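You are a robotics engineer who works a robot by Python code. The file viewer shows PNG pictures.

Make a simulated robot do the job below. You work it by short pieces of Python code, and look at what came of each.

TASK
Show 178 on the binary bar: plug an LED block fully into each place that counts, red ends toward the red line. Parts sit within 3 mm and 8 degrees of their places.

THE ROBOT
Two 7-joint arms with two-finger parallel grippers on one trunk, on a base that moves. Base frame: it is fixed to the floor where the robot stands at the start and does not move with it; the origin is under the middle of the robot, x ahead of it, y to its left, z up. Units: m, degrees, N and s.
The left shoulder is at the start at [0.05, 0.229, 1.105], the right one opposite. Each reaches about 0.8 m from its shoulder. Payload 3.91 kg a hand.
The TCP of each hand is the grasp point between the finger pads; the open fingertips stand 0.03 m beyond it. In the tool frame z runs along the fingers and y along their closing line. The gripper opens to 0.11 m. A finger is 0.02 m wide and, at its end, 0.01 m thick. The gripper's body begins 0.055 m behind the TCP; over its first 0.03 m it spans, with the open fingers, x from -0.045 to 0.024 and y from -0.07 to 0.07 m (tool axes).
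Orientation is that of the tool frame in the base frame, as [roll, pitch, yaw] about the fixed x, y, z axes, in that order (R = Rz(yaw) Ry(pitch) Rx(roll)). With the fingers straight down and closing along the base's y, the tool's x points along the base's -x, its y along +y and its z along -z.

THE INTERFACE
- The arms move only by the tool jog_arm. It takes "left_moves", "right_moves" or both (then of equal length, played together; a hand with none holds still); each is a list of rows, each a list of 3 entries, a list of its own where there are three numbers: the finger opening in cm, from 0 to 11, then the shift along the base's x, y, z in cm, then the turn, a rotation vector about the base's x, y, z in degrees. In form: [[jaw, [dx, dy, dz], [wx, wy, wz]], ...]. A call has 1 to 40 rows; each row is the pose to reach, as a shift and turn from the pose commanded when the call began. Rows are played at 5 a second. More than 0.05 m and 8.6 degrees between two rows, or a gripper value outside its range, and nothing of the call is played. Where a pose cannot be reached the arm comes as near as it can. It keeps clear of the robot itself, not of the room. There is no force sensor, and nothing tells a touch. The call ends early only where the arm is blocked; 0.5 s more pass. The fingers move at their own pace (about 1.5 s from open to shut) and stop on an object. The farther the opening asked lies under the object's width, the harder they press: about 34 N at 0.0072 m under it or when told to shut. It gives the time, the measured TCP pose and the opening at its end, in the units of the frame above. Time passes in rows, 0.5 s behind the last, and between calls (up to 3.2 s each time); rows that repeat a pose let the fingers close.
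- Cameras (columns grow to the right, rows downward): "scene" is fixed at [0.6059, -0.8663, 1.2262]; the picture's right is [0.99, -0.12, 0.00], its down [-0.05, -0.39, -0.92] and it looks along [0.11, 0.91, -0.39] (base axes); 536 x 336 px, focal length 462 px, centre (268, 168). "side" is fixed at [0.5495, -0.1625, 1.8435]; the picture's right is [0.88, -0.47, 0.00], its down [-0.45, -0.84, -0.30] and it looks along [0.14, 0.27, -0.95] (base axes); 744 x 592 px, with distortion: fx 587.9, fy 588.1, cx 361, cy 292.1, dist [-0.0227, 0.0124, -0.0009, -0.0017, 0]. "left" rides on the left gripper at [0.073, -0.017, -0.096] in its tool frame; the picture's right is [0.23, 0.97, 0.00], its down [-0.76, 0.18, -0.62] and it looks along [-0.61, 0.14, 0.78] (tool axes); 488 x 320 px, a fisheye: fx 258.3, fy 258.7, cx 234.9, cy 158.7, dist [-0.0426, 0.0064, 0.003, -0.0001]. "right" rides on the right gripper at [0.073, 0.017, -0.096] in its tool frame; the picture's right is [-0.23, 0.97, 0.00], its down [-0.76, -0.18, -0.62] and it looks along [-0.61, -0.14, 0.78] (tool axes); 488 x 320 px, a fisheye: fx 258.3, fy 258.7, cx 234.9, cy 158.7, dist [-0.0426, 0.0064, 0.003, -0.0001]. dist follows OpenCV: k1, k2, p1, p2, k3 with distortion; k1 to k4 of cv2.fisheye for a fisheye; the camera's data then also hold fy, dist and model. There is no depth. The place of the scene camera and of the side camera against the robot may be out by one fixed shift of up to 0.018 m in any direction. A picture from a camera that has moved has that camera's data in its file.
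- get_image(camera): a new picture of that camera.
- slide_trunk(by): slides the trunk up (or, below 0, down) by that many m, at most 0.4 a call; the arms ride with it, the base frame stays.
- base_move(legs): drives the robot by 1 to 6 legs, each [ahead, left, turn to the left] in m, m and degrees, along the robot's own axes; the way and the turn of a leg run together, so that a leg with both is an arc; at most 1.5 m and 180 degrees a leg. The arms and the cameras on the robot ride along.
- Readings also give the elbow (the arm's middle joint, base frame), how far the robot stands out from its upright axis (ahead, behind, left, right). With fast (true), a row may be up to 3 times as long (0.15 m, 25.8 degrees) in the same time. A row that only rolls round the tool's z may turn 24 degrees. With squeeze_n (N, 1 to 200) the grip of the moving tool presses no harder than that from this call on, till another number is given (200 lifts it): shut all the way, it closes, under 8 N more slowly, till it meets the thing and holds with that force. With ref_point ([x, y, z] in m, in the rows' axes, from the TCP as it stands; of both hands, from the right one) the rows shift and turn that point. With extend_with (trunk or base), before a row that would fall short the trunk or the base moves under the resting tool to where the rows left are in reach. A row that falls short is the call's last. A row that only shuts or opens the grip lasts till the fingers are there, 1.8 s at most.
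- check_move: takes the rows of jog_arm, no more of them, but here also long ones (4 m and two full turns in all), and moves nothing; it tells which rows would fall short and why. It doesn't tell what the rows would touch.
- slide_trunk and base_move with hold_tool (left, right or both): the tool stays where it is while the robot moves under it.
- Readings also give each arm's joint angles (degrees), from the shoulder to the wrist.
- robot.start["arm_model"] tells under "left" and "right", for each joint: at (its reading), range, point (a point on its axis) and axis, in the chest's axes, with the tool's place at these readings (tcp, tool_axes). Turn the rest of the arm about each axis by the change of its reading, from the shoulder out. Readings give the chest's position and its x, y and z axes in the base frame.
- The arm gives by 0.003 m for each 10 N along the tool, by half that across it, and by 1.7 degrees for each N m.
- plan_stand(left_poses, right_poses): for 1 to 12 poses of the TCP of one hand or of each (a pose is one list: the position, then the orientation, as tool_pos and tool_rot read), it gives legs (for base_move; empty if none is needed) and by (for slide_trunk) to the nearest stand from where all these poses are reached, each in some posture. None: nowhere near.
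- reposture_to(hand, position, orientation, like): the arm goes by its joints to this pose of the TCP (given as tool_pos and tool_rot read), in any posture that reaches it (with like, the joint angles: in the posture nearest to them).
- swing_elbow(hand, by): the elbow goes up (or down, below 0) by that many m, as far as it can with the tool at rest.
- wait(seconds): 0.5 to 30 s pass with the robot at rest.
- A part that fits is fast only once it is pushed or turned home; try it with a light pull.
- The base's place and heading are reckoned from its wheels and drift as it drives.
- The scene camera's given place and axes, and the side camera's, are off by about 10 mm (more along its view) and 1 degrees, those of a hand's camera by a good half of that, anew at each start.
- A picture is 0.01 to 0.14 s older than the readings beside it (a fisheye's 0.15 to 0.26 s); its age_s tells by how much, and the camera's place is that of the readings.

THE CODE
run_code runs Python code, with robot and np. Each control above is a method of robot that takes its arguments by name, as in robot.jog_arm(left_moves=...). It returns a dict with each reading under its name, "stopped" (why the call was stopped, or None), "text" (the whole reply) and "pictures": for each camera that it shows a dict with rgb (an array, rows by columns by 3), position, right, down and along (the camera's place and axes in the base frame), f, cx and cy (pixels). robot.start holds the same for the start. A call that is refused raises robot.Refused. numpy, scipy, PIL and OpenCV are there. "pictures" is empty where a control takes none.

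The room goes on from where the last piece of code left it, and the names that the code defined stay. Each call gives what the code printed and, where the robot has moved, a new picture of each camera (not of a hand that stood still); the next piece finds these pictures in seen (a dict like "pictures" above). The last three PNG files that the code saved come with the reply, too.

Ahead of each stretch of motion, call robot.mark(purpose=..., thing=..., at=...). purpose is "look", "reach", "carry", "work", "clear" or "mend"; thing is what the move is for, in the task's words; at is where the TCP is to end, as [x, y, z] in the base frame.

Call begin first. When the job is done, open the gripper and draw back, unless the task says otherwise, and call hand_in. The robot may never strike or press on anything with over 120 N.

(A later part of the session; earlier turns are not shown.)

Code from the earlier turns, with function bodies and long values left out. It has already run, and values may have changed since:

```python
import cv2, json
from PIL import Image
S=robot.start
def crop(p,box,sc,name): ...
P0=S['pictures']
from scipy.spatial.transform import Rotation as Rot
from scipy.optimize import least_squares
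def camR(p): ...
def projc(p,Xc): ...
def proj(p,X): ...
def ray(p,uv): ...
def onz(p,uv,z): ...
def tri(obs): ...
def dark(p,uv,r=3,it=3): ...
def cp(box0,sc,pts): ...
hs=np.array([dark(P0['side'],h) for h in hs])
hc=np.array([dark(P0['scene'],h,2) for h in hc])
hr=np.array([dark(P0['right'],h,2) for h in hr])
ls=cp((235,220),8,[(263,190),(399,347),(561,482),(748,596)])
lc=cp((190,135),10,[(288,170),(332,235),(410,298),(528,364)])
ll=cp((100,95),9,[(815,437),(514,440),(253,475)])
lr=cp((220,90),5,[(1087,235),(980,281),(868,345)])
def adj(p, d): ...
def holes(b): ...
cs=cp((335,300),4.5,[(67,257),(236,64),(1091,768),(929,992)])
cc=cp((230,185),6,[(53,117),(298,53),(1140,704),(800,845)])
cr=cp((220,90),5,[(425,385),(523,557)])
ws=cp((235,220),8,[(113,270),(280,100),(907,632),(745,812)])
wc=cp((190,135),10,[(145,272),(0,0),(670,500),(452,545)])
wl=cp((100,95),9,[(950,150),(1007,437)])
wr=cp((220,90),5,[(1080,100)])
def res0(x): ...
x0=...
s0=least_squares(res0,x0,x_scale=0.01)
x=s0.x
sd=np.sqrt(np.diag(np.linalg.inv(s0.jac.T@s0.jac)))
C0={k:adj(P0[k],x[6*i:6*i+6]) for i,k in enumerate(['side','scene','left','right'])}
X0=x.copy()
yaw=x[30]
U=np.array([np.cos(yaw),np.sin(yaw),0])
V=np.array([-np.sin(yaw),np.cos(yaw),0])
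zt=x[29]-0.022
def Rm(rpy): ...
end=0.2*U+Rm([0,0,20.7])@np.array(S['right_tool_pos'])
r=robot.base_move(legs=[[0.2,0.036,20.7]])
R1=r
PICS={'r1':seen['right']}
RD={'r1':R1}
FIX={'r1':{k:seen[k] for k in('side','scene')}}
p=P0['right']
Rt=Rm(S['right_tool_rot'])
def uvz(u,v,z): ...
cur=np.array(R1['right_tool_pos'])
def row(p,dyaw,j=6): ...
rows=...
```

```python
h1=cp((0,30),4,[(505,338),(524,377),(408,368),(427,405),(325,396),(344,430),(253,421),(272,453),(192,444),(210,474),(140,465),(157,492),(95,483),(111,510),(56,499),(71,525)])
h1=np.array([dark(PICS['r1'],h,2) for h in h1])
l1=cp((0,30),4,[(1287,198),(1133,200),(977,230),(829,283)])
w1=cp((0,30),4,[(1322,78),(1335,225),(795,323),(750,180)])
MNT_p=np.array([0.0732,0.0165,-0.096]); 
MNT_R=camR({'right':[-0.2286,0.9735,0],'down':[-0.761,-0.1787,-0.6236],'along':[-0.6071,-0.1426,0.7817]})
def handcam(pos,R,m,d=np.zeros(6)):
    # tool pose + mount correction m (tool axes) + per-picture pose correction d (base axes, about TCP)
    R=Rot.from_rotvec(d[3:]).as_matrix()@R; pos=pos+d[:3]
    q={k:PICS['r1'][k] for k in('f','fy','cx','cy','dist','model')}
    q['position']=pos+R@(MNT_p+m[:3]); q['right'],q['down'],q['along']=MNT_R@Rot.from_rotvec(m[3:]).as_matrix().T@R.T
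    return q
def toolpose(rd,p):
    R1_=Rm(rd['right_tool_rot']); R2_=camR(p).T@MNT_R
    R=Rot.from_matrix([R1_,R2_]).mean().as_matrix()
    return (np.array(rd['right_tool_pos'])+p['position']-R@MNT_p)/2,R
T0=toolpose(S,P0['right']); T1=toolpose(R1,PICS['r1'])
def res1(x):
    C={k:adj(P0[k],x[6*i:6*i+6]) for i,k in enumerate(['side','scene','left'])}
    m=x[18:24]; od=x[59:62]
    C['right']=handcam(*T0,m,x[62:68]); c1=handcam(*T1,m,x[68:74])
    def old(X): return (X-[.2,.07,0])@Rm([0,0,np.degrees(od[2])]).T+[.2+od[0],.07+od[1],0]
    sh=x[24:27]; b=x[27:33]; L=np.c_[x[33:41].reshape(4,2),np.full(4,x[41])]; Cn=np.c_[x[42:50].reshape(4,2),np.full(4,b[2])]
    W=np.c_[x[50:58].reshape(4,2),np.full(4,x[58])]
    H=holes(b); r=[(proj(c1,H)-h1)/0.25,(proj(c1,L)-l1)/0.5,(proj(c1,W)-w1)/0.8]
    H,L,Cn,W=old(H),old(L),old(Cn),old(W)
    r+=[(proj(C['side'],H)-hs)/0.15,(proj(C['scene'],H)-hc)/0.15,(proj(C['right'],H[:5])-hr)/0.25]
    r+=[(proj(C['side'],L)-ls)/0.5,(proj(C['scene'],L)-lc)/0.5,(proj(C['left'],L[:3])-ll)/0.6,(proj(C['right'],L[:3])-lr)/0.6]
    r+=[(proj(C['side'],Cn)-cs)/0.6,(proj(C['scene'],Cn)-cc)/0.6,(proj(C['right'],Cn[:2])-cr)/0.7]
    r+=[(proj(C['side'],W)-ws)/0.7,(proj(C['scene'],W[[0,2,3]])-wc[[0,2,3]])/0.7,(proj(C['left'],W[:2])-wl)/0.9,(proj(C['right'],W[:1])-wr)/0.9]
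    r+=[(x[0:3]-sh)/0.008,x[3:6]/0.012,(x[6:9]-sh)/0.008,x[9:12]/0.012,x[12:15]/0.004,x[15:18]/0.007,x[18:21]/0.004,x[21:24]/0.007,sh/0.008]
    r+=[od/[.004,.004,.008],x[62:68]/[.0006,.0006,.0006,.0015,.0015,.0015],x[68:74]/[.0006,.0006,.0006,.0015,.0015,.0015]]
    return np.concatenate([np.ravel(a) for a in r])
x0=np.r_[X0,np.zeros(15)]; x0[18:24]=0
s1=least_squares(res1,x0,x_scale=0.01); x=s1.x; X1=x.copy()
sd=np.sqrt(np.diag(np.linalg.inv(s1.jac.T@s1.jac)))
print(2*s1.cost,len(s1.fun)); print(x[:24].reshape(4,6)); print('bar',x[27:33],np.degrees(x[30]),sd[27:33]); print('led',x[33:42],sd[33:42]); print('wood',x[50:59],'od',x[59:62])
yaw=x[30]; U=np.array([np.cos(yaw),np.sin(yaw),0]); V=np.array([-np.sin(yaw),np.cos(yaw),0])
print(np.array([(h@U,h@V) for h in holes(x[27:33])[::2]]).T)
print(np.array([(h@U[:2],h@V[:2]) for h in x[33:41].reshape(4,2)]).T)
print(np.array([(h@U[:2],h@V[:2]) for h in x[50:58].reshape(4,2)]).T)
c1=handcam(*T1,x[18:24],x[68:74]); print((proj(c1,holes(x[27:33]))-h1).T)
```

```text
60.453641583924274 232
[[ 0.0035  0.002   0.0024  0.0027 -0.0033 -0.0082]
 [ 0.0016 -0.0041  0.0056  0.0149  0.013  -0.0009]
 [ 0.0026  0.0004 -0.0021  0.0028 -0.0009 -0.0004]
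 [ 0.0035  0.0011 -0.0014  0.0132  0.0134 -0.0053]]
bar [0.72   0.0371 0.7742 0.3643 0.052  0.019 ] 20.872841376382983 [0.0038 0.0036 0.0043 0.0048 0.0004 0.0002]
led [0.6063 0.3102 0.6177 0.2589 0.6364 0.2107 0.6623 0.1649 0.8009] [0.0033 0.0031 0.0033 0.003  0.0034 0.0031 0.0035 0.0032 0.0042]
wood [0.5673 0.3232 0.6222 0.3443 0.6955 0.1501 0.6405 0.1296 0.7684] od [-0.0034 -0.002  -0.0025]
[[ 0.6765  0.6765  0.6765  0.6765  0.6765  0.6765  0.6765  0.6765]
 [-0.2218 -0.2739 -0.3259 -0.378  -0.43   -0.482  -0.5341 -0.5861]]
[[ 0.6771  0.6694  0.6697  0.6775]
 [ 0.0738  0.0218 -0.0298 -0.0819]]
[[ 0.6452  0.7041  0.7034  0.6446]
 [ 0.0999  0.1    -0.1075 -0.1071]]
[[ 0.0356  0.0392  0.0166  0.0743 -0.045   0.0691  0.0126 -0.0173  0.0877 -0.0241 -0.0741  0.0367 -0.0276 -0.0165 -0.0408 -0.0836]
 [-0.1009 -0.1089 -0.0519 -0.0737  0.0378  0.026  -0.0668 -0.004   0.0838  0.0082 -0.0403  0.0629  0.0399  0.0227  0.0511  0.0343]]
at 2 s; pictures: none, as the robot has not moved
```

```python
CMD={'p':T1[0].copy(),'R':T1[1].copy(),'yaw':200.65,'jaw':11.0}
def Rdown(yawdeg): return Rm([180,0,yawdeg])
print(Rot.from_matrix(CMD['R']).as_euler('xyz',degrees=True))
CMD['R']=Rdown(CMD['yaw'])
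CMDS={}
def play(path,name=None,**kw):
    # path: list of (jaw,pos,yawdeg)
    rows=[[float(j),[float(a) for a in (np.array(p)-CMD['p'])*100],[float(a) for a in Rot.from_euler('z',y-CMD['yaw'],degrees=True).as_rotvec(degrees=True)]] for j,p,y in path]
    r=robot.jog_arm(right_moves=rows,**kw)
    j,p,y=path[-1]; CMD.update(p=np.array(p,float),yaw=y,jaw=j)
    tp=np.array(r['right_tool_pos'])
    print('stopped',r['stopped'],'t',r['t'],'uvz',np.array([tp@U,tp@V,tp[2]]),'err mm',((tp-CMD['p'])*1000).round(1),'rot',r['right_tool_rot'],'gap',r['right_finger_gap'],'q',r['right_joint angles'],'chest',r['chest position'])
    if name:
        RD[name]=r; CMDS[name]=dict(CMD)
        pics=r['pictures']
        PICS[name]=pics['right'] if 'right' in pics else robot.get_image(camera='right')['pictures']['right']
        FIX[name]={k:pics[k] for k in('side','scene') if k in pics}
    return r
def ease(n):
    t=np.arange(1,n+1)/n; return 0.5*t+0.5*(1-np.cos(np.pi*t))/2
def line(p1,y1,j1,n,p0=None,y0=None,j0=None):
    p0=CMD['p'] if p0 is None else p0; y0=CMD['yaw'] if y0 is None else y0; j0=CMD['jaw'] if j0 is None else j0
    return [(j0+(j1-j0)*s,p0+(p1-p0)*s,y0+(y1-y0)*s) for s in ease(n)]
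YA=np.degrees(yaw)+90; YB=YA-180
tg=uvz(.6735,.074,.868)
robot.mark(purpose='reach',thing='LED block',at=[float(a) for a in tg])
r=play(line(tg,YA,6.5,14),'h0')
print(r['text']); print(r['pictures'].keys())
```

```text
[-179.9496    0.0698 -159.3456]
stopped None t 5.3 uvz [0.6734 0.0749 0.867 ] err mm [-0.4  0.8 -1. ] rot [-179.8, 0.1, 111.1] gap 0.0653 q [84.2, -1.0, -90.5, 71.1, -95.2, 87.9, -18.3] chest [0.1925, 0.0735, 1.1027]
t: 5.3
left_tool_pos: [0.4881, 0.546, 1.0201]
left_tool_rot: [-180.0, 0.0, -159.3]
left_finger_gap: 0.1102
left_joint angles: [79.4, 60.2, -55.7, 100.1, 89.0, -115.5, 38.1]
left_elbow: [0.2229, 0.6069, 1.0822]
right_tool_pos: [0.6025, 0.3099, 0.867]
right_tool_rot: [-179.8, 0.1, 111.1]
right_finger_gap: 0.0653
right_joint angles: [84.2, -1.0, -90.5, 71.1, -95.2, 87.9, -18.3]
right_elbow: [0.6002, 0.0093, 1.0698]
right joints allow a turn about the tool's z of: [190.0, -150.0]
trunk travel left (down, up): [-0.325, 0.178]
robot x, y, heading: [0.194, 0.0758, 20.7]
stands out: [0.524, 0.295, 0.561, 0.295]
chest position: [0.1925, 0.0735, 1.1027]
chest axes: [[0.9356, 0.353, 0.0], [-0.353, 0.9356, 0.0], [0.0, 0.0, 1.0]]
dict_keys([])
at 5 s; pictures: scene, right, side
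```

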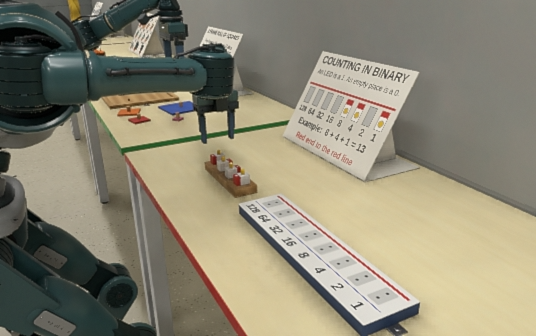

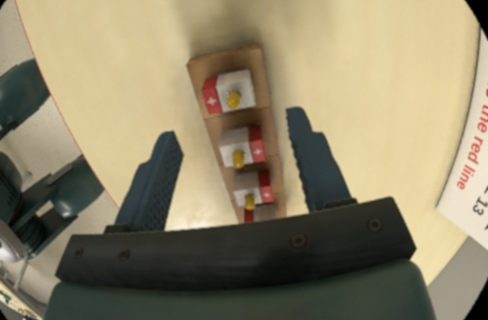

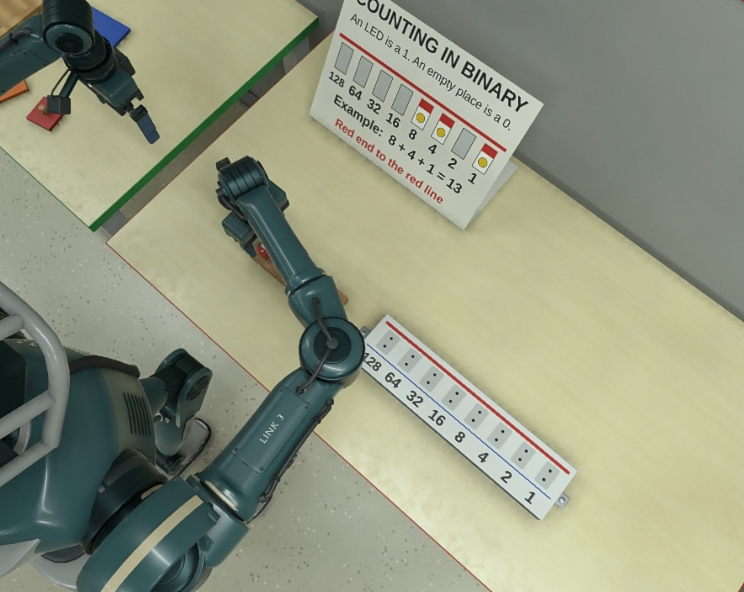

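```python
def snap(name,n=4,cams=('right','scene','side')):
    out={}
    for c in cams:
        ps=[]
        for i in range(n):
            rr=robot.get_image(camera=c); ps.append(rr['pictures'][c])
        q=dict(ps[-1]); A=np.array([p['rgb'] for p in ps]).astype(float); q['f32']=A.mean(0); q['rgb']=A.mean(0).round().astype(np.uint8); q['sd']=A.std(0).mean(); q['allpos']=np.array([p['position'] for p in ps])
        out[c]=q
    PICS[name]=out['right']; FIX[name]=out; return out,rr
o,rr=snap('h0'); print({c:o[c]['sd'] for c in o}, o['right']['allpos'], rr['text'])
crop(PICS['h0'],(150,35,330,235),6,'a.png'); crop(o['scene'],(180,85,280,205),9,'b.png')
```

```text
{'right': np.float64(6.4603631092681635), 'scene': np.float64(0.6030298135203627), 'side': np.float64(0.6031737209552552)} [[0.5926 0.3826 0.9627]
 [0.5926 0.3826 0.9627]
 [0.5926 0.3826 0.9627]
 [0.5926 0.3826 0.9627]] taken
at 5 s; pictures: a.png, b.png
```

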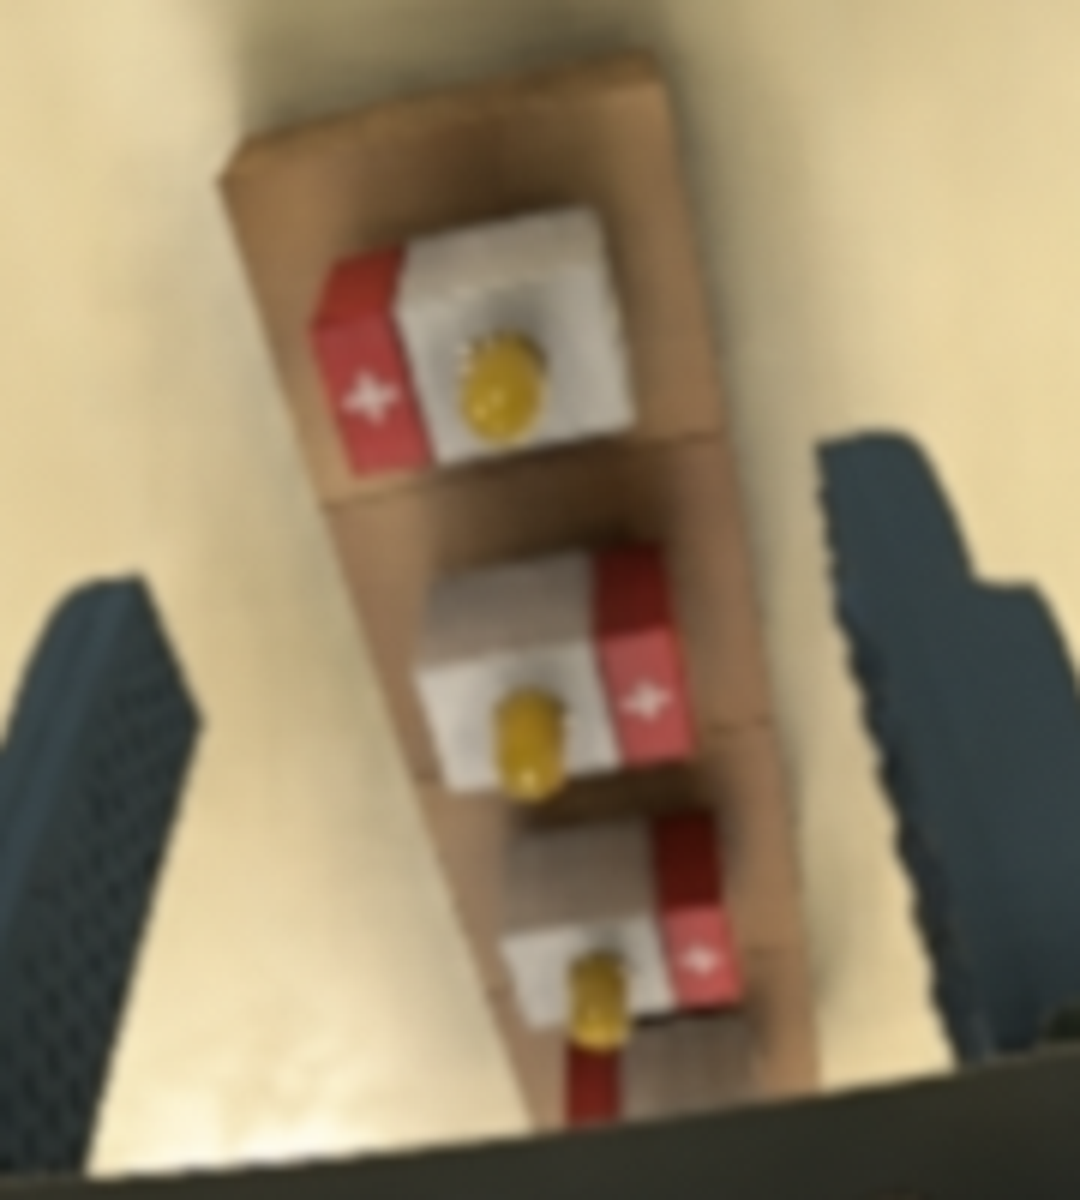

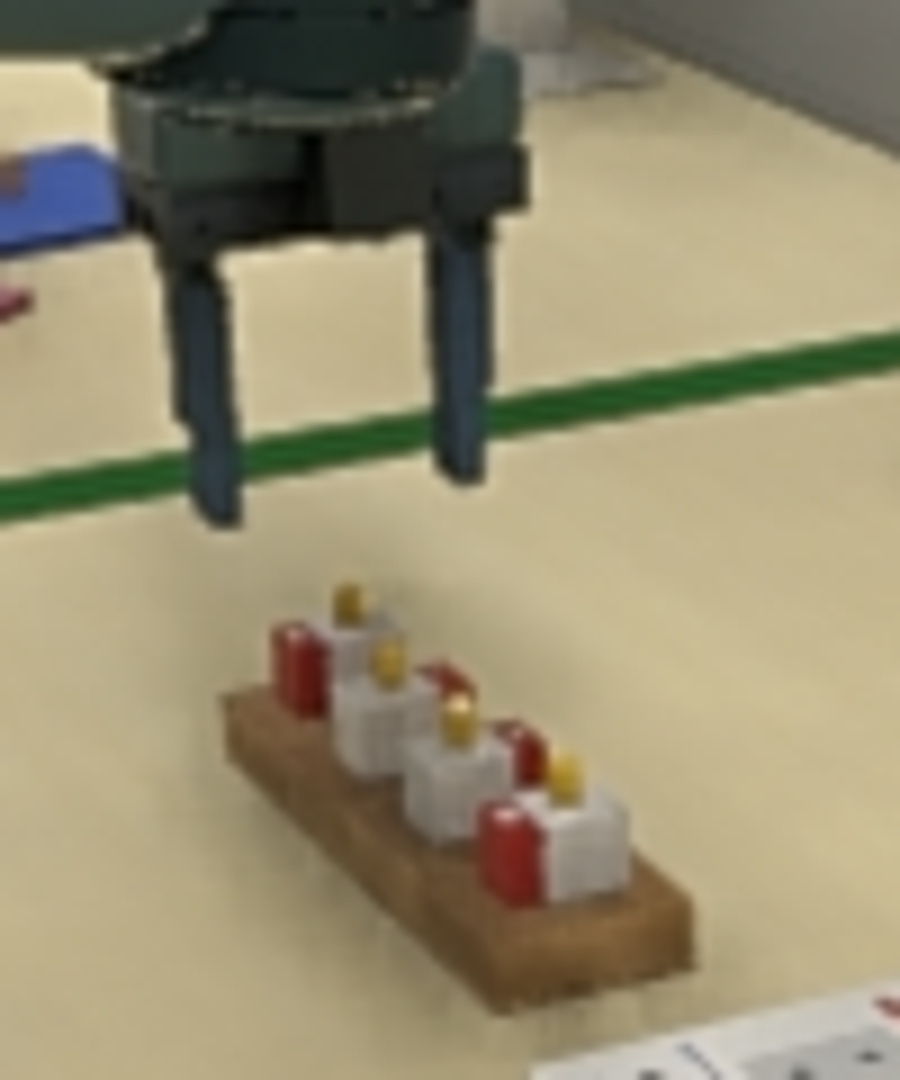

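```python
def blockpts(c,ang,dim):
    # c bottom centre; ang: heading of red end; returns function of (a,b,h) in half units
    L,W,H,Lr=dim; A=np.array([np.cos(ang),np.sin(ang),0]); B=np.array([-A[1],A[0],0])
    def f(a,b,h):
        aa={'r':L/2,'w':-L/2,'m':L/2-Lr,'x':L/2-Lr/2}[a]
        return c+A*aa+B*b*W/2+np.array([0,0,h*H])
    return f
# near side in h0 is +V. block with red at -U has B=-V -> near b=-1; red at +U: near b=+1
ob={0:[(('r',-1,1),(310,325)),(('r',1,1),(352,477)),(('w',1,1),(637,420)),(('m',-1,1),(397,305)),(('m',1,1),(432,466)),(('r',-1,0),(335,262)),(('m',-1,0),(405,243)),(('w',-1,0),(595,207)),(('x',0,1),(371,398))],
1:[(('w',1,1),(415,670)),(('w',-1,1),(447,793)),(('r',1,1),(673,630)),(('r',-1,1),(695,757)),(('m',1,1),(596,641)),(('m',-1,1),(620,766)),(('m',1,0),(592,553)),(('r',1,0),(662,543)),(('x',0,1),(647,700))],
2:[(('w',1,1),(500,937)),(('w',-1,1),(530,1028)),(('r',1,1),(724,905)),(('r',-1,1),(742,1003)),(('m',1,1),(661,915)),(('m',-1,1),(679,1010)),(('r',1,0),(713,808)),(('m',1,0),(653,818)),(('x',0,1),(700,960))]}
wh=cp((150,35),6,[(218,180),(665,80)])
fing=cp((150,35),6,[(140,572),(203,722),(817,443)])
xr1=cp((0,30),4,[(1280,149),(1137,241),(987,268),(818,232)])
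xs=cp((235,220),8,[(219,246),(448,305),(609,440),(702,654)])
f1=cp((0,30),4,[(570,432),(613,522),(1295,293),(1300,403)])
Th=toolpose(RD['h0'],PICS['h0']); print(Th[0]-CMD['p'],Rot.from_matrix(Th[1]).as_euler('xyz',degrees=True))
FLIP=[1,0,0,1]
def res2(x,show=False):
    y=x[:74]; r=[res1(y),(y[31]-.052)/1e-4,(y[32]-.019)/1e-4]
    m=y[18:24]; ch=handcam(*Th,m,x[74:80]); r.append(x[74:80]/[.0006,.0006,.0006,.0015,.0015,.0015])
    c1=handcam(*T1,m,y[68:74]); od=y[59:62]; cs_=adj(P0['side'],y[:6])
    def old(X): return (X-[.2,.07,0])@Rm([0,0,np.degrees(od[2])]).T+[.2+od[0],.07+od[1],0]
    dim=x[80:84]; Bk=x[84:96].reshape(4,3); z=y[58]; W=np.c_[y[50:58].reshape(4,2),np.full(4,z)]
    r.append((proj(ch,W[:2])-wh)/0.8)
    for i in range(4):
        f=blockpts(np.r_[Bk[i,:2],z],Bk[i,2]+np.pi*FLIP[i],dim)
        for k,uv in ob.get(i,[]):
            e=proj(ch,f(*k))[0]-cp((150,35),6,uv); r.append(e/0.5)
            if show: print(i,k,e)
        r+=[(proj(c1,f('x',0,1))-xr1[i])/0.4,(proj(cs_,old(f('x',0,1)))-xs[i])/0.4,(Bk[i,2]-y[30])/0.03]
        r.append(((f('w',0,0)+f('m',0,0))[:2]/2+x[96]*(f('r',0,0)-f('w',0,0))[:2]/dim[0]-y[33:41].reshape(4,2)[i])/0.0005)
    ct=handcam(np.zeros(3),np.eye(3),m); g=0.0651/2+x[97]; hw=x[98]; zt=x[99]
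    e1=proj(ct,[[hw,-g,zt],[-hw,-g,zt],[hw,g,zt]])-fing; g=0.11/2+x[97]
    e2=proj(ct,[[hw,-g,zt],[-hw,-g,zt],[hw,g,zt],[-hw,g,zt]])-f1
    if show: print(e1,e2)
    r+=[e1/0.6,e2/0.8,x[97]/0.001,(hw-.01)/0.001,(zt-.03)/0.001]
    return np.concatenate([np.ravel(a) for a in r])
x0=np.r_[X1,np.zeros(6),.036,.022,.024,.01,np.array([np.r_[uvz(.6735,.074-.052*i,0)[:2],yaw] for i in range(4)]).ravel(),0,0,.01,.03]
s2=least_squares(res2,x0,x_scale=0.01); x=s2.x; X2=x.copy()
sd=np.sqrt(np.diag(np.linalg.inv(s2.jac.T@s2.jac))); res2(x,True)
print(2*s2.cost,len(s2.fun)); print(x[:24].reshape(4,6),sd[18:24]); print('bar',x[27:33],np.degrees(x[30]),sd[27:33]); print('zwood',x[58],'dim',x[80:84],sd[80:84],x[96:],'dh',x[74:80])
for i in range(4):
    b=x[84:96].reshape(4,3)[i]; print(b[:2]@U[:2],b[:2]@V[:2],np.degrees(b[2]),sd[84+3*i:87+3*i])
```

```text
[-0.     -0.0001 -0.0011] [-179.8317    0.0416  111.1039]
0 ('r', -1, 1) [-0.2452  0.0844]
0 ('r', 1, 1) [0.5088 0.2113]
0 ('w', 1, 1) [-0.3841  0.9561]
0 ('m', -1, 1) [-0.8959  0.3853]
0 ('m', 1, 1) [ 0.4322 -0.5725]
0 ('r', -1, 0) [-0.3878 -0.4542]
0 ('m', -1, 0) [ 0.4203 -0.0448]
0 ('w', -1, 0) [ 0.0882 -0.281 ]
0 ('x', 0, 1) [ 0.2711 -0.5127]
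1 ('w', 1, 1) [-0.3224  0.224 ]
1 ('w', -1, 1) [ 0.2186 -0.2264]
1 ('r', 1, 1) [0.0378 0.1506]
1 ('r', -1, 1) [-0.1567 -0.2047]
1 ('m', 1, 1) [0.1476 0.2617]
1 ('m', -1, 1) [0.3472 0.0589]
1 ('m', 1, 0) [ 0.1024 -0.1387]
1 ('r', 1, 0) [ 0.047  -0.2908]
1 ('x', 0, 1) [-0.0068  0.1213]
2 ('w', 1, 1) [0.0042 0.3789]
2 ('w', -1, 1) [-0.3569  0.1277]
2 ('r', 1, 1) [0.3386 0.2828]
2 ('r', -1, 1) [-0.1519 -0.62  ]
2 ('m', 1, 1) [-0.1717  0.2575]
2 ('m', -1, 1) [-0.0262 -0.2808]
2 ('r', 1, 0) [ 0.1526 -0.0542]
2 ('m', 1, 0) [-0.0882 -0.1462]
2 ('x', 0, 1) [ 0.298  -0.1322]
[[ 0.3725  0.2284]
 [ 0.0622 -0.0879]
 [-0.1295  0.0686]] [[-0.5142 -0.2544]
 [ 0.078   0.4158]
 [ 0.0098 -0.3013]
 [ 0.0303 -0.0845]]
103.32498481261996 343
[[ 0.0022  0.008   0.0026  0.002  -0.0018 -0.0069]
 [ 0.0003  0.0022  0.0064  0.0149  0.014   0.0007]
 [ 0.0011  0.0037 -0.0024  0.0058  0.0003  0.0014]
 [ 0.0049  0.0056 -0.0035  0.0129  0.0176 -0.0076]] [0.0008 0.0004 0.0013 0.0018 0.0031 0.0029]
bar [0.7159 0.0409 0.7755 0.3658 0.052  0.019 ] 20.956112109446032 [0.001  0.0009 0.0016 0.0033 0.0001 0.0001]
zwood 0.7714191549029696 dim [0.0355 0.0214 0.0236 0.0103] [0.0003 0.0003 0.0004 0.0002] [0.0015 0.0011 0.0095 0.0301] dh [0.0001 0.0001 0.     0.0005 0.     0.0004]
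0.6712826540510086 0.0789893144343883 20.756171506959046 [0.0006 0.0006 0.0084]
0.6707779465496705 0.027010303861628476 19.813619630934966 [0.0006 0.0006 0.0096]
0.6711575013370835 -0.024868984185795535 20.450726750306572 [0.0006 0.0007 0.0113]
0.6712069445662718 -0.07697190424667563 20.839432349479093 [0.0008 0.0008 0.0263]
at 5 s; pictures: none, as the robot has not moved
```

```python
tg=uvz(.6712,.0788,.8085)
robot.mark(purpose='reach',thing='LED block',at=[float(a) for a in tg])
p0=CMD['p'].copy(); path=[]
for s in ease(7):
    p=p0+(tg-p0)*s; p[:2]=(p0+(tg-p0)*min(1,1.6*s))[:2]; path.append((6.5-1.5*s,p,YA-0.2*s))
r=play(path,'g0')
```

```text
stopped None t 7.4 uvz [0.6707 0.0775 0.8078] err mm [ 0.  -1.4 -0.7] rot [-179.9, -0.2, 110.7] gap 0.0504 q [78.8, -2.4, -94.3, 68.2, -99.1, 82.2, -18.3] chest [0.1925, 0.0735, 1.1027]
at 7 s; pictures: scene, right, side
```

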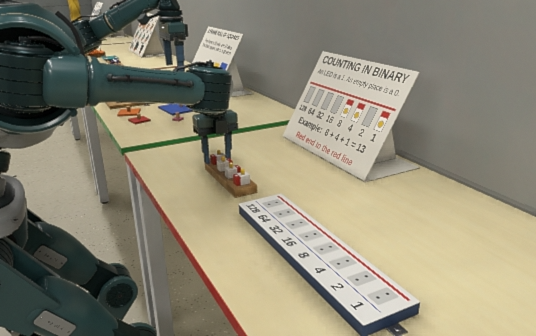

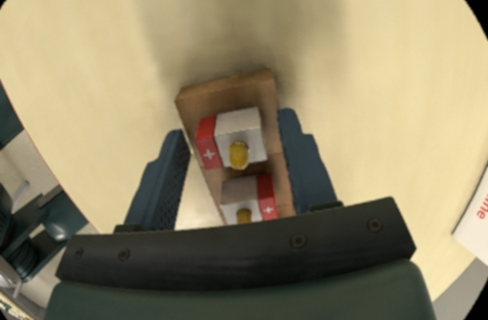

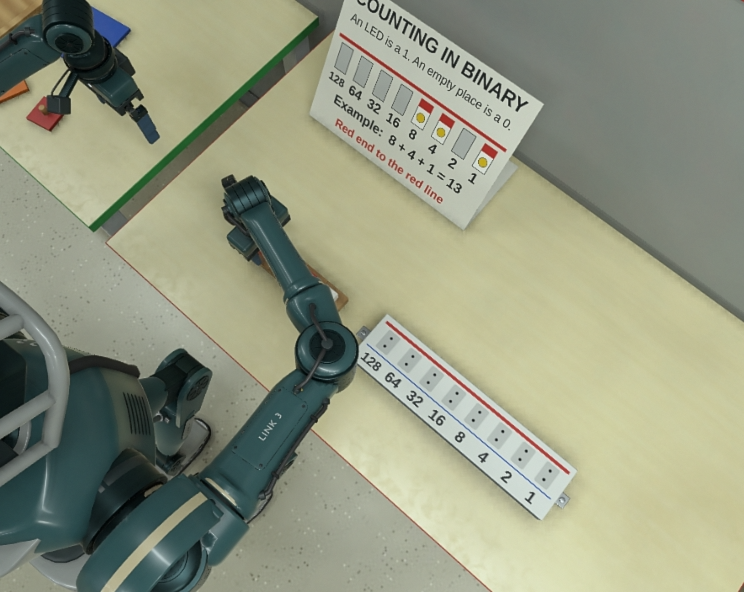

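```python
o,rr=snap('g0',2)
crop(PICS['g0'],(160,90,320,240),7,'a.png'); crop(o['scene'],(180,110,280,205),9,'b.png')
Tg=toolpose(RD['g0'],PICS['g0']); print(Tg[0]-CMD['p'])
cg=handcam(*Tg,X2[18:24]); Bk=X2[84:96].reshape(4,3)
f=blockpts(np.r_[Bk[0,:2],X2[58]],Bk[0,2]+np.pi,X2[80:84])
for k,_ in ob[0]: print(k,((proj(cg,f(*k))[0]-[160,90]+.5)*7).round())
```

```text
[ 0.0002 -0.0016 -0.001 ]
('r', -1, 1) [233. 332.]
('r', 1, 1) [315. 550.]
('w', 1, 1) [750. 477.]
('m', -1, 1) [365. 307.]
('m', 1, 1) [437. 529.]
('r', -1, 0) [276. 184.]
('m', -1, 0) [391. 160.]
('w', -1, 0) [685. 103.]
('x', 0, 1) [338. 434.]
at 7 s; pictures: a.png, b.png
```

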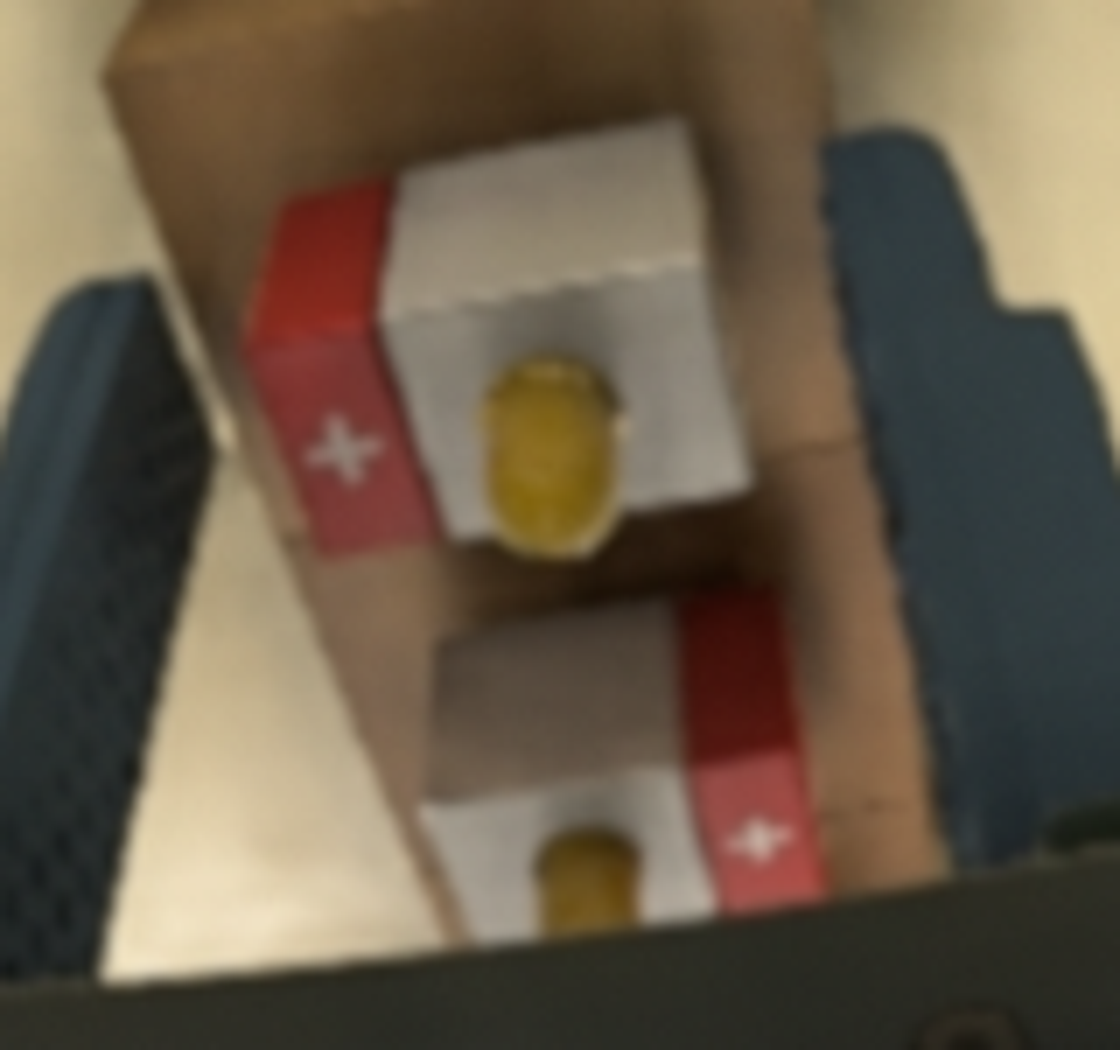

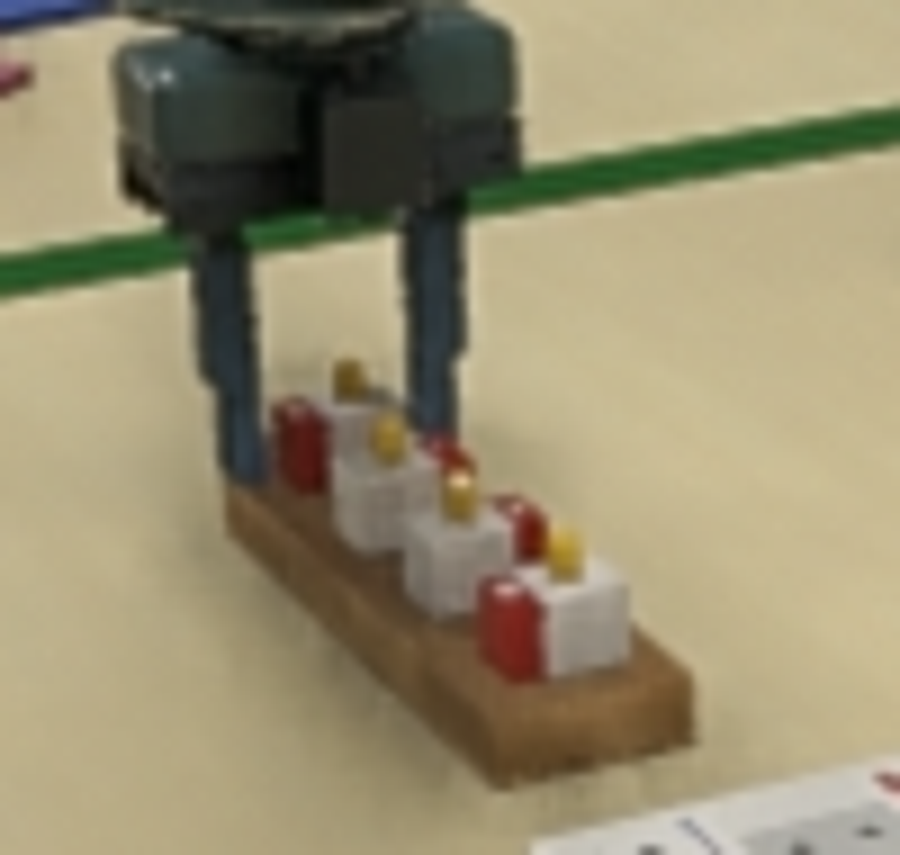

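```python
from scipy.ndimage import map_coordinates, gaussian_filter1d
def edge_meas(p,cam,segs,srch=3.0,step=1.5,trim=0.14,ming=4):
    img=p.get('f32',p['rgb'].astype(float)); out=[]
    ts=np.arange(-srch-1.5,srch+1.501,0.25)
    for si,sg in enumerate(segs):
        A,B=sg[:2]; t0,t1=sg[2] if len(sg)>2 else (trim,1-trim)
        a,b=proj(cam,[A+(B-A)*t0,A+(B-A)*t1]); n=max(2,int(np.linalg.norm(b-a)/step))
        for t in np.linspace(t0,t1,n):
            q,q2=proj(cam,[A+(B-A)*t,A+(B-A)*(t+1e-3)]); d=(q2-q)/np.linalg.norm(q2-q); nn=np.array([-d[1],d[0]])
            if not(6<q[0]<img.shape[1]-6 and 6<q[1]<img.shape[0]-6): continue
            pr=0
            for o in(-.7,0,.7):
                pts=q+o*d+ts[:,None]*nn
                pr=pr+np.stack([map_coordinates(img[...,c],[pts[:,1],pts[:,0]],order=1,mode='nearest') for c in range(3)],1)/3
            g=np.linalg.norm(gaussian_filter1d(pr,2.2,axis=0,order=1,mode='nearest'),axis=1)*4
            gi=g.copy(); gi[np.abs(ts)>srch]=0; k=gi.argmax()
            if g[k]<ming or g[k]<g[k-1] or g[k]<g[k+1]: continue
            dk=0.5*(g[k-1]-g[k+1])/(g[k-1]-2*g[k]+g[k+1]-1e-9)
            out.append((si,t,q+nn*(ts[k]+0.25*dk),nn,g[k]))
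    return out
def edge_res(cam,segs,ms):
    if not ms: return np.zeros(0)
    X=np.array([segs[m[0]][0]+(segs[m[0]][1]-segs[m[0]][0])*m[1] for m in ms])
    return ((proj(cam,X)-np.array([m[2] for m in ms]))*np.array([m[3] for m in ms])).sum(1)
def bsegs(c,R,dim,red,ends=True):
    # block in a frame with R columns: near (towards camera), side (tool y), up ; red=+1 if red end at +side
    L,W,H,Lr=dim
    def f(n,s,h): return c+R@np.array([n*W/2,s,h*H])
    r_,w_,m_=red*L/2,-red*L/2,red*(L/2-Lr)
    sg=[(f(1,r_,0),f(1,m_,0),(.25,.75)),(f(1,m_,0),f(1,w_,0)),(f(1,r_,1),f(1,m_,1),(.25,.75)),(f(1,m_,1),f(1,w_,1)),
        (f(-1,r_,1),f(-1,m_,1),(.25,.75)),(f(-1,m_,1),f(-1,w_,1),(.8,.92) if red<0 else (.8,.92)),
        (f(1,m_,0),f(1,m_,1)),(f(1,m_,1),f(-1,m_,1))]
    if ends: sg+=[(f(1,r_,0),f(1,r_,1)),(f(1,r_,1),f(-1,r_,1)),(f(1,w_,0),f(1,w_,1)),(f(1,w_,1),f(-1,w_,1))]
    return sg
RB0=np.diag([1.,1,-1])   # near=+x tool, side=+y tool, up=-z tool
def overlay(p,cam,segs,box,sc,name,ms=None,pts=None):
    im=np.array(Image.fromarray(p['rgb']).crop(box).resize((int((box[2]-box[0])*sc),int((box[3]-box[1])*sc)),Image.BICUBIC))
    T=lambda uv:((np.array(uv)-box[:2]+.5)*sc-.5)
    for sg in segs:
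        A,B=sg[:2]; uv=T(proj(cam,A+(B-A)*np.linspace(0,1,20)[:,None])); cv2.polylines(im,[np.round(uv*16).astype(np.int32)],False,(0,255,0),1,cv2.LINE_AA,4)
    for m in ms or []: cv2.circle(im,tuple(np.round(T(m[2])).astype(int).tolist()),2,(0,0,255),-1)
    if pts is not None:
        for uv in T(proj(cam,pts)): cv2.drawMarker(im,tuple(np.round(uv).astype(int).tolist()),(255,0,255),cv2.MARKER_CROSS,12,1)
    Image.fromarray(im).save(name)
def fitblock(p,m,dim,red,x0,sig,name=None,ends=True,srch=(4,2,1.5),dsig=None):
    ct=handcam(np.zeros(3),np.eye(3),m); x=np.r_[x0,dim]; pri=x.copy(); sig=np.r_[sig,[1e-6]*4 if dsig is None else dsig]
    mk=lambda x:bsegs(x[:3],Rot.from_rotvec(x[3:6]).as_matrix()@RB0,x[6:],red,ends)
    for s in srch:
        ms=edge_meas(p,ct,mk(x),s)
        so=least_squares(lambda x:np.r_[edge_res(ct,mk(x),ms)/0.5,(x-pri)/sig],x,x_scale=0.001,loss='soft_l1'); x=so.x
    e=edge_res(ct,mk(x),ms); ids=np.array([q[0] for q in ms])
    print('block in tool mm',(x[:3]*1000).round(2),'deg',np.degrees(x[3:6]).round(2),'dim',(x[6:]*1000).round(2),'rms',e.std().round(2),'per edge',[float(e[ids==i].mean().round(2)) for i in np.unique(ids)])
    if name: overlay(p,ct,mk(x),(180,95,290,185),9,name,ms)
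    return x
M=X2[18:24].copy(); DIM=np.array([.036,.022,.024,.0103])
c0=Tg[1].T@(np.r_[Bk[0,:2],X2[58]]-Tg[0]); print(c0)
b=fitblock(PICS['g0'],M,DIM,-1,np.r_[c0,0,0,0],[.003,.003,.001,.005,.005,.03],'a.png',dsig=[.001]*4)
b=fitblock(PICS['g0'],M,DIM,-1,np.r_[c0,0,0,0],[.003,.003,.003,.02,.02,.03],dsig=[1e-6,.001,.001,.001])
```

```text
[0.0016 0.0005 0.0361]
block in tool mm [ 0.25  0.56 36.26] deg [-0.44  0.07 -0.39] dim [35.21 21.27 23.73 10.91] rms 0.37 per edge [-0.38, 0.08, -0.49, 0.06, 0.15, -0.27, -0.27, 0.16, -0.05, -0.0, 0.58, -0.31]
block in tool mm [-1.12  0.4  38.53] deg [-1.25  0.64 -0.81] dim [36.   21.87 23.72 11.2 ] rms 0.36 per edge [-0.37, 0.08, -0.53, 0.08, 0.09, -0.17, -0.27, 0.15, -0.0, -0.01, 0.51, -0.25]
at 7 s; pictures: a.png
```

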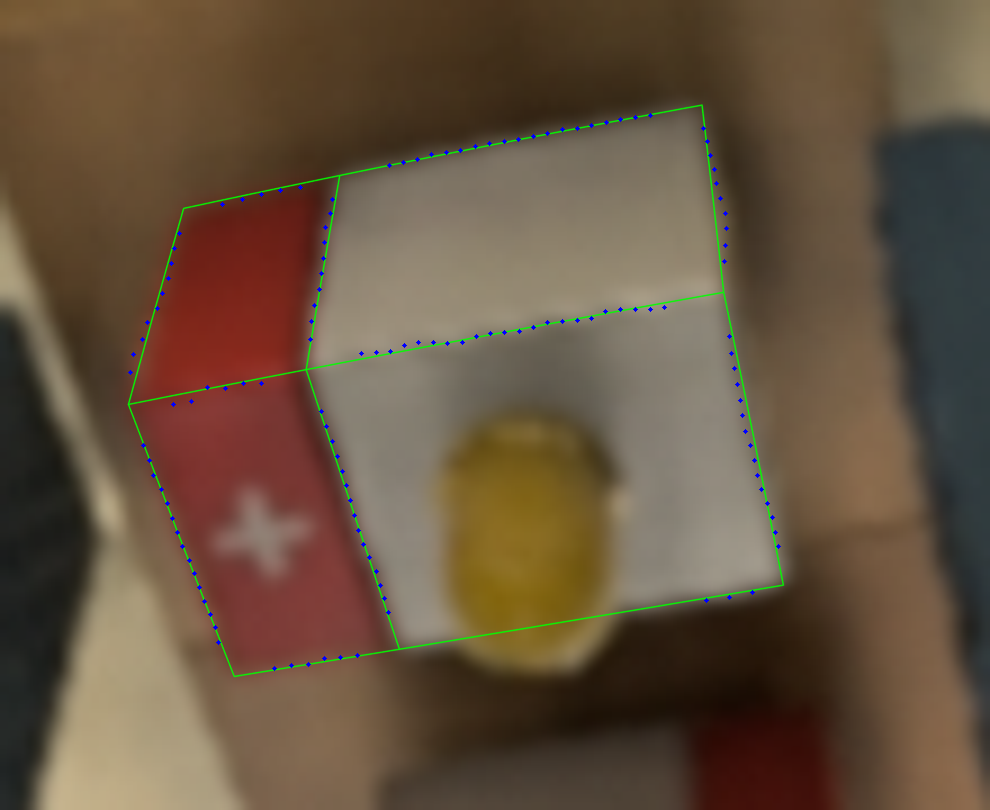

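```python
p0=CMD['p'].copy(); y0=CMD['yaw']
robot.mark(purpose='reach',thing='LED block',at=[float(a) for a in p0])
r=play([(2.6,p0,y0),(2.6,p0,y0)],'c0')
tg=p0+[0,0,.06]
robot.mark(purpose='carry',thing='LED block',at=[float(a) for a in tg])
r=play([(2.6,p0+[0,0,h],y0) for h in(.003,.009,.018,.032,.048,.06)],'l0')
```

```text
stopped None t 8.2 uvz [0.6707 0.0774 0.8077] err mm [ 0.  -1.5 -0.8] rot [-179.9, -0.2, 110.7] gap 0.0348 q [78.8, -2.4, -94.3, 68.3, -99.1, 82.2, -18.3] chest [0.1925, 0.0735, 1.1027]
stopped None t 9.8 uvz [0.6712 0.0785 0.8675] err mm [ 0.1 -0.3 -1. ] rot [-179.8, 0.0, 110.7] gap 0.0348 q [84.3, -1.7, -90.6, 70.9, -95.1, 87.9, -17.2] chest [0.1925, 0.0735, 1.1027]
at 10 s; pictures: scene, right, side
```

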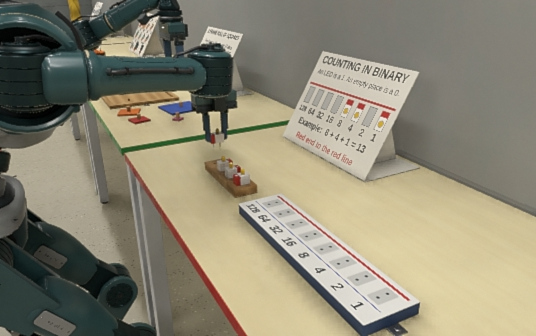

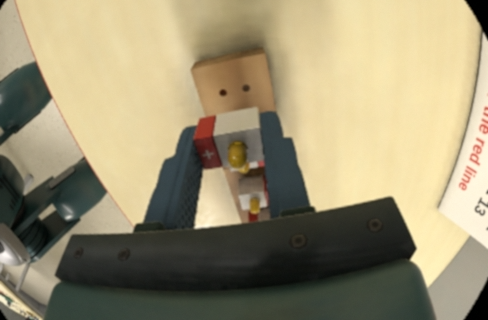

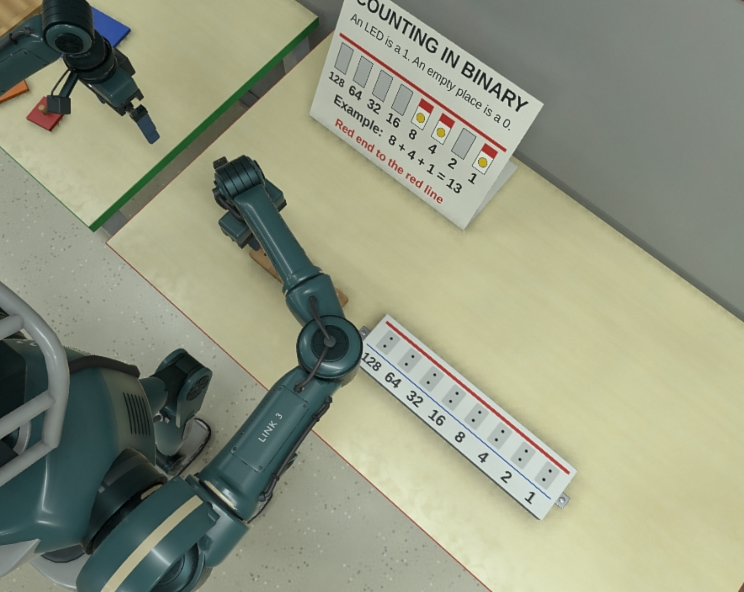

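```python
o,rr=snap('l0',3)
crop(PICS['l0'],(160,35,320,235),6,'a.png'); crop(o['scene'],(180,95,280,205),9,'b.png')
b=fitblock(PICS['c0'],M,DIM,-1,np.r_[0,0,.0365,0,0,0],[.003,.003,.001,.005,.005,.03],dsig=[.001]*4)
b=fitblock(PICS['l0'],M,DIM,-1,np.r_[0,0,.0365,0,0,0],[.003,.003,.001,.005,.005,.03],'c.png',dsig=[.001]*4)
```

```text
block in tool mm [ 0.04 -0.16 36.77] deg [-0.21  0.46  0.41] dim [35.11 21.54 23.67 10.76] rms 0.44 per edge [-0.52, 0.1, -0.39, -0.0, 0.08, -0.11, -0.25, 0.15, -0.31, 0.19, 0.99, -0.47]
block in tool mm [ 0.11 -0.15 36.77] deg [-0.55  0.28  0.09] dim [35.23 21.3  23.67 10.97] rms 0.47 per edge [-0.62, 0.11, -0.17, -0.02, 0.06, -0.08, -0.2, 0.12, -0.22, 0.13, 0.96, -0.56]
at 10 s; pictures: a.png, b.png, c.png
```

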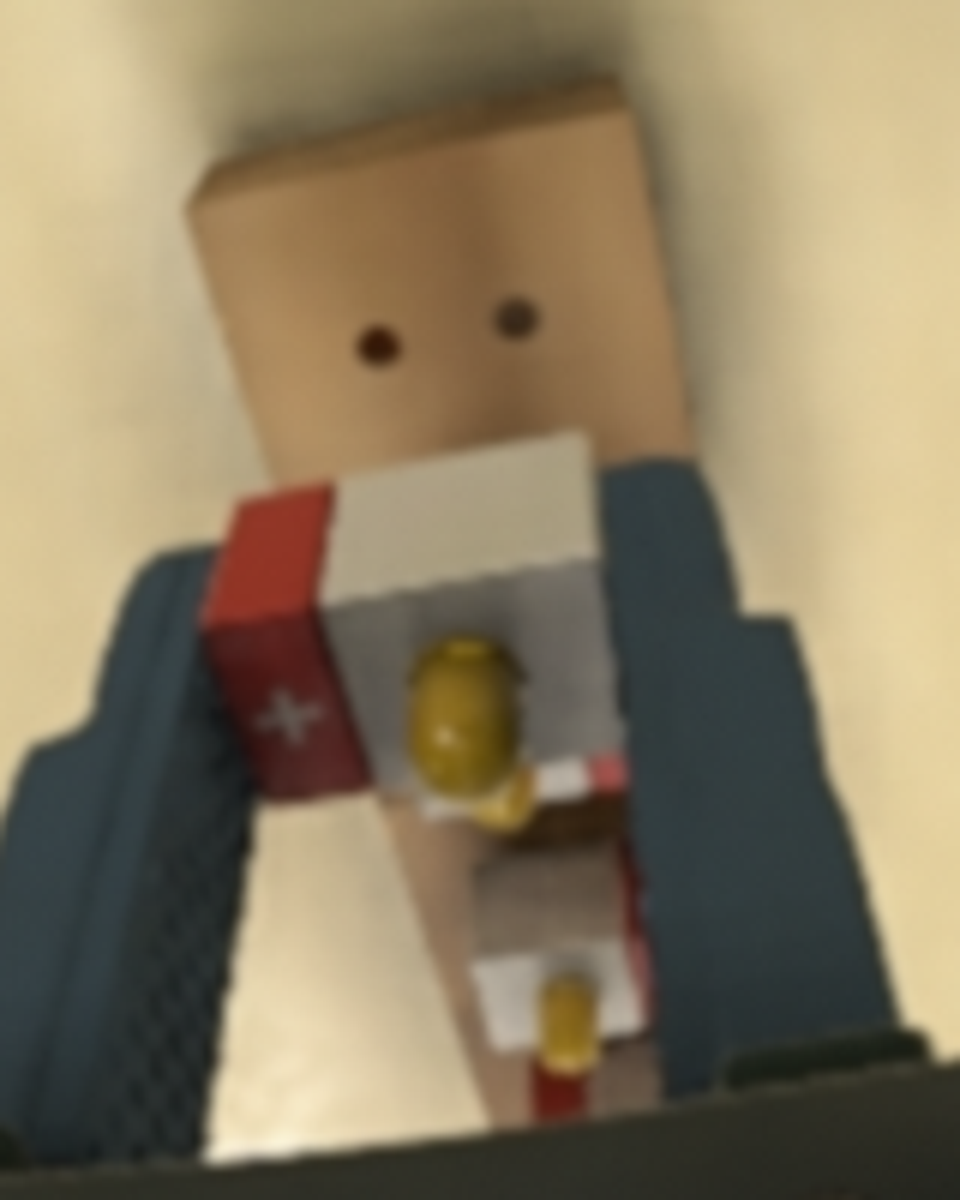

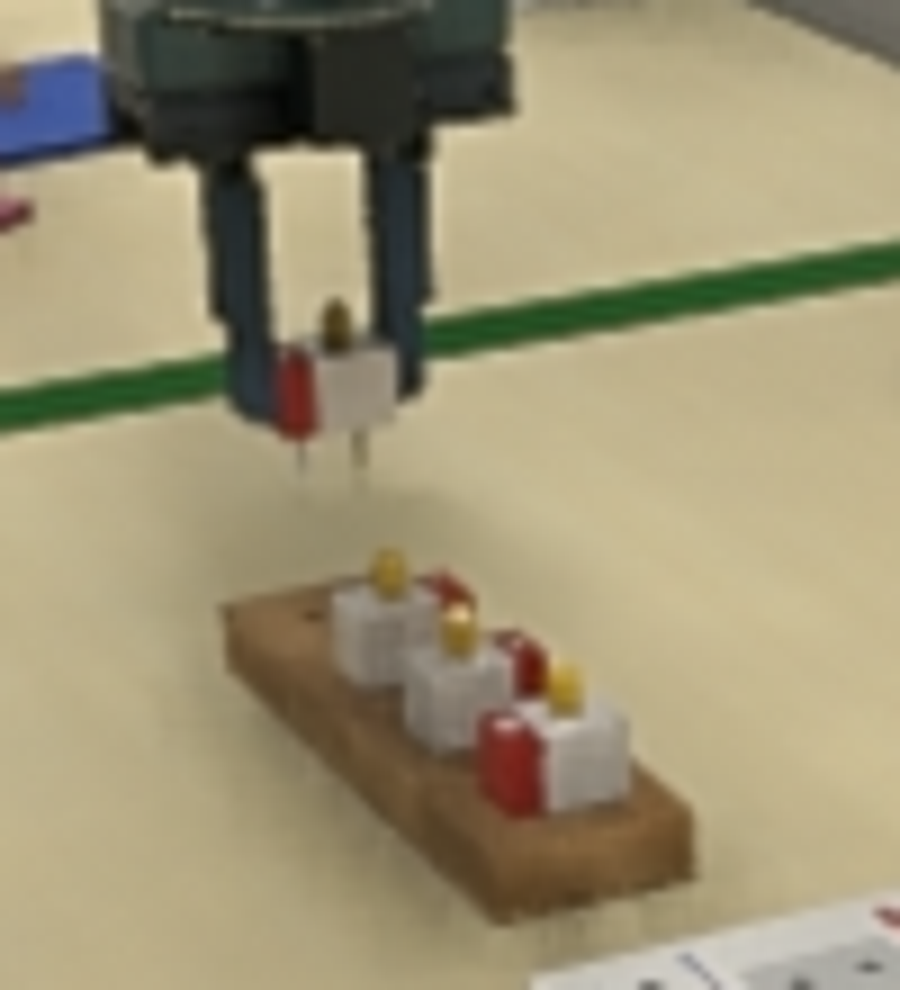

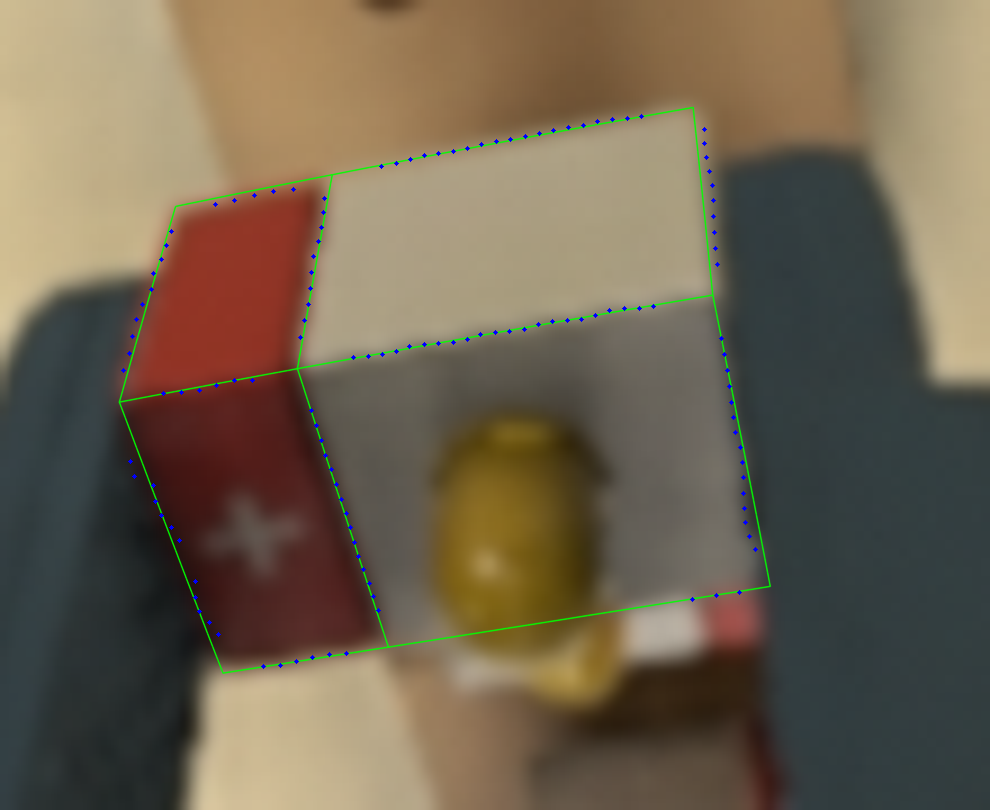

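```python
BAR=X2[27:33].copy()
def place(i,b=None):
    H=holes(BAR if b is None else b); return (H[2*i]+H[2*i+1])/2
def arc(tg,y1,j1,n,zc,up=0.22,dn=0.3,jfrac=1.0):
    p0=CMD['p'].copy(); y0=CMD['yaw']; j0=CMD['jaw']; out=[]
    sm=lambda t:(lambda t:t*t*(3-2*t))(np.clip(t,0,1))
    for k,s in enumerate(ease(n)):
        t=(k+1)/n; sx=0.35*t+0.65*sm(t); p=p0+(tg-p0)*sx
        p[2]=p0[2]+(zc-p0[2])*np.sin(np.pi/2*min(1,t/up))+(tg[2]-zc)*(1-np.cos(np.pi/2*np.clip((t-1+dn)/dn,0,1)))
        out.append((j0+(j1-j0)*min(1,t/jfrac),p,y0+(y1-y0)*s))
    return out
YB=np.degrees(BAR[3])-90; YA=YB+180
tg=place(0)+[0,0,.0368+.036]
robot.mark(purpose='carry',thing='LED block to place 128',at=[float(a) for a in tg])
try: r=play(arc(tg,YB,2.6,18,.888),'p0')
except robot.Refused as e:
    print(e); r=play(arc(tg,YB,2.6,28,.888),'p0')
```

```text
row 4 steps farther than a row can; nothing moved
stopped None t 15.8 uvz [ 0.6841 -0.2169  0.8487] err mm [0.6 0.2 0.4] rot [179.9, -0.2, -69.2] gap 0.0348 q [77.3, 45.4, -84.3, 97.0, -99.2, 87.9, 141.1] chest [0.1925, 0.0735, 1.1027]
at 16 s; pictures: scene, right, side
```

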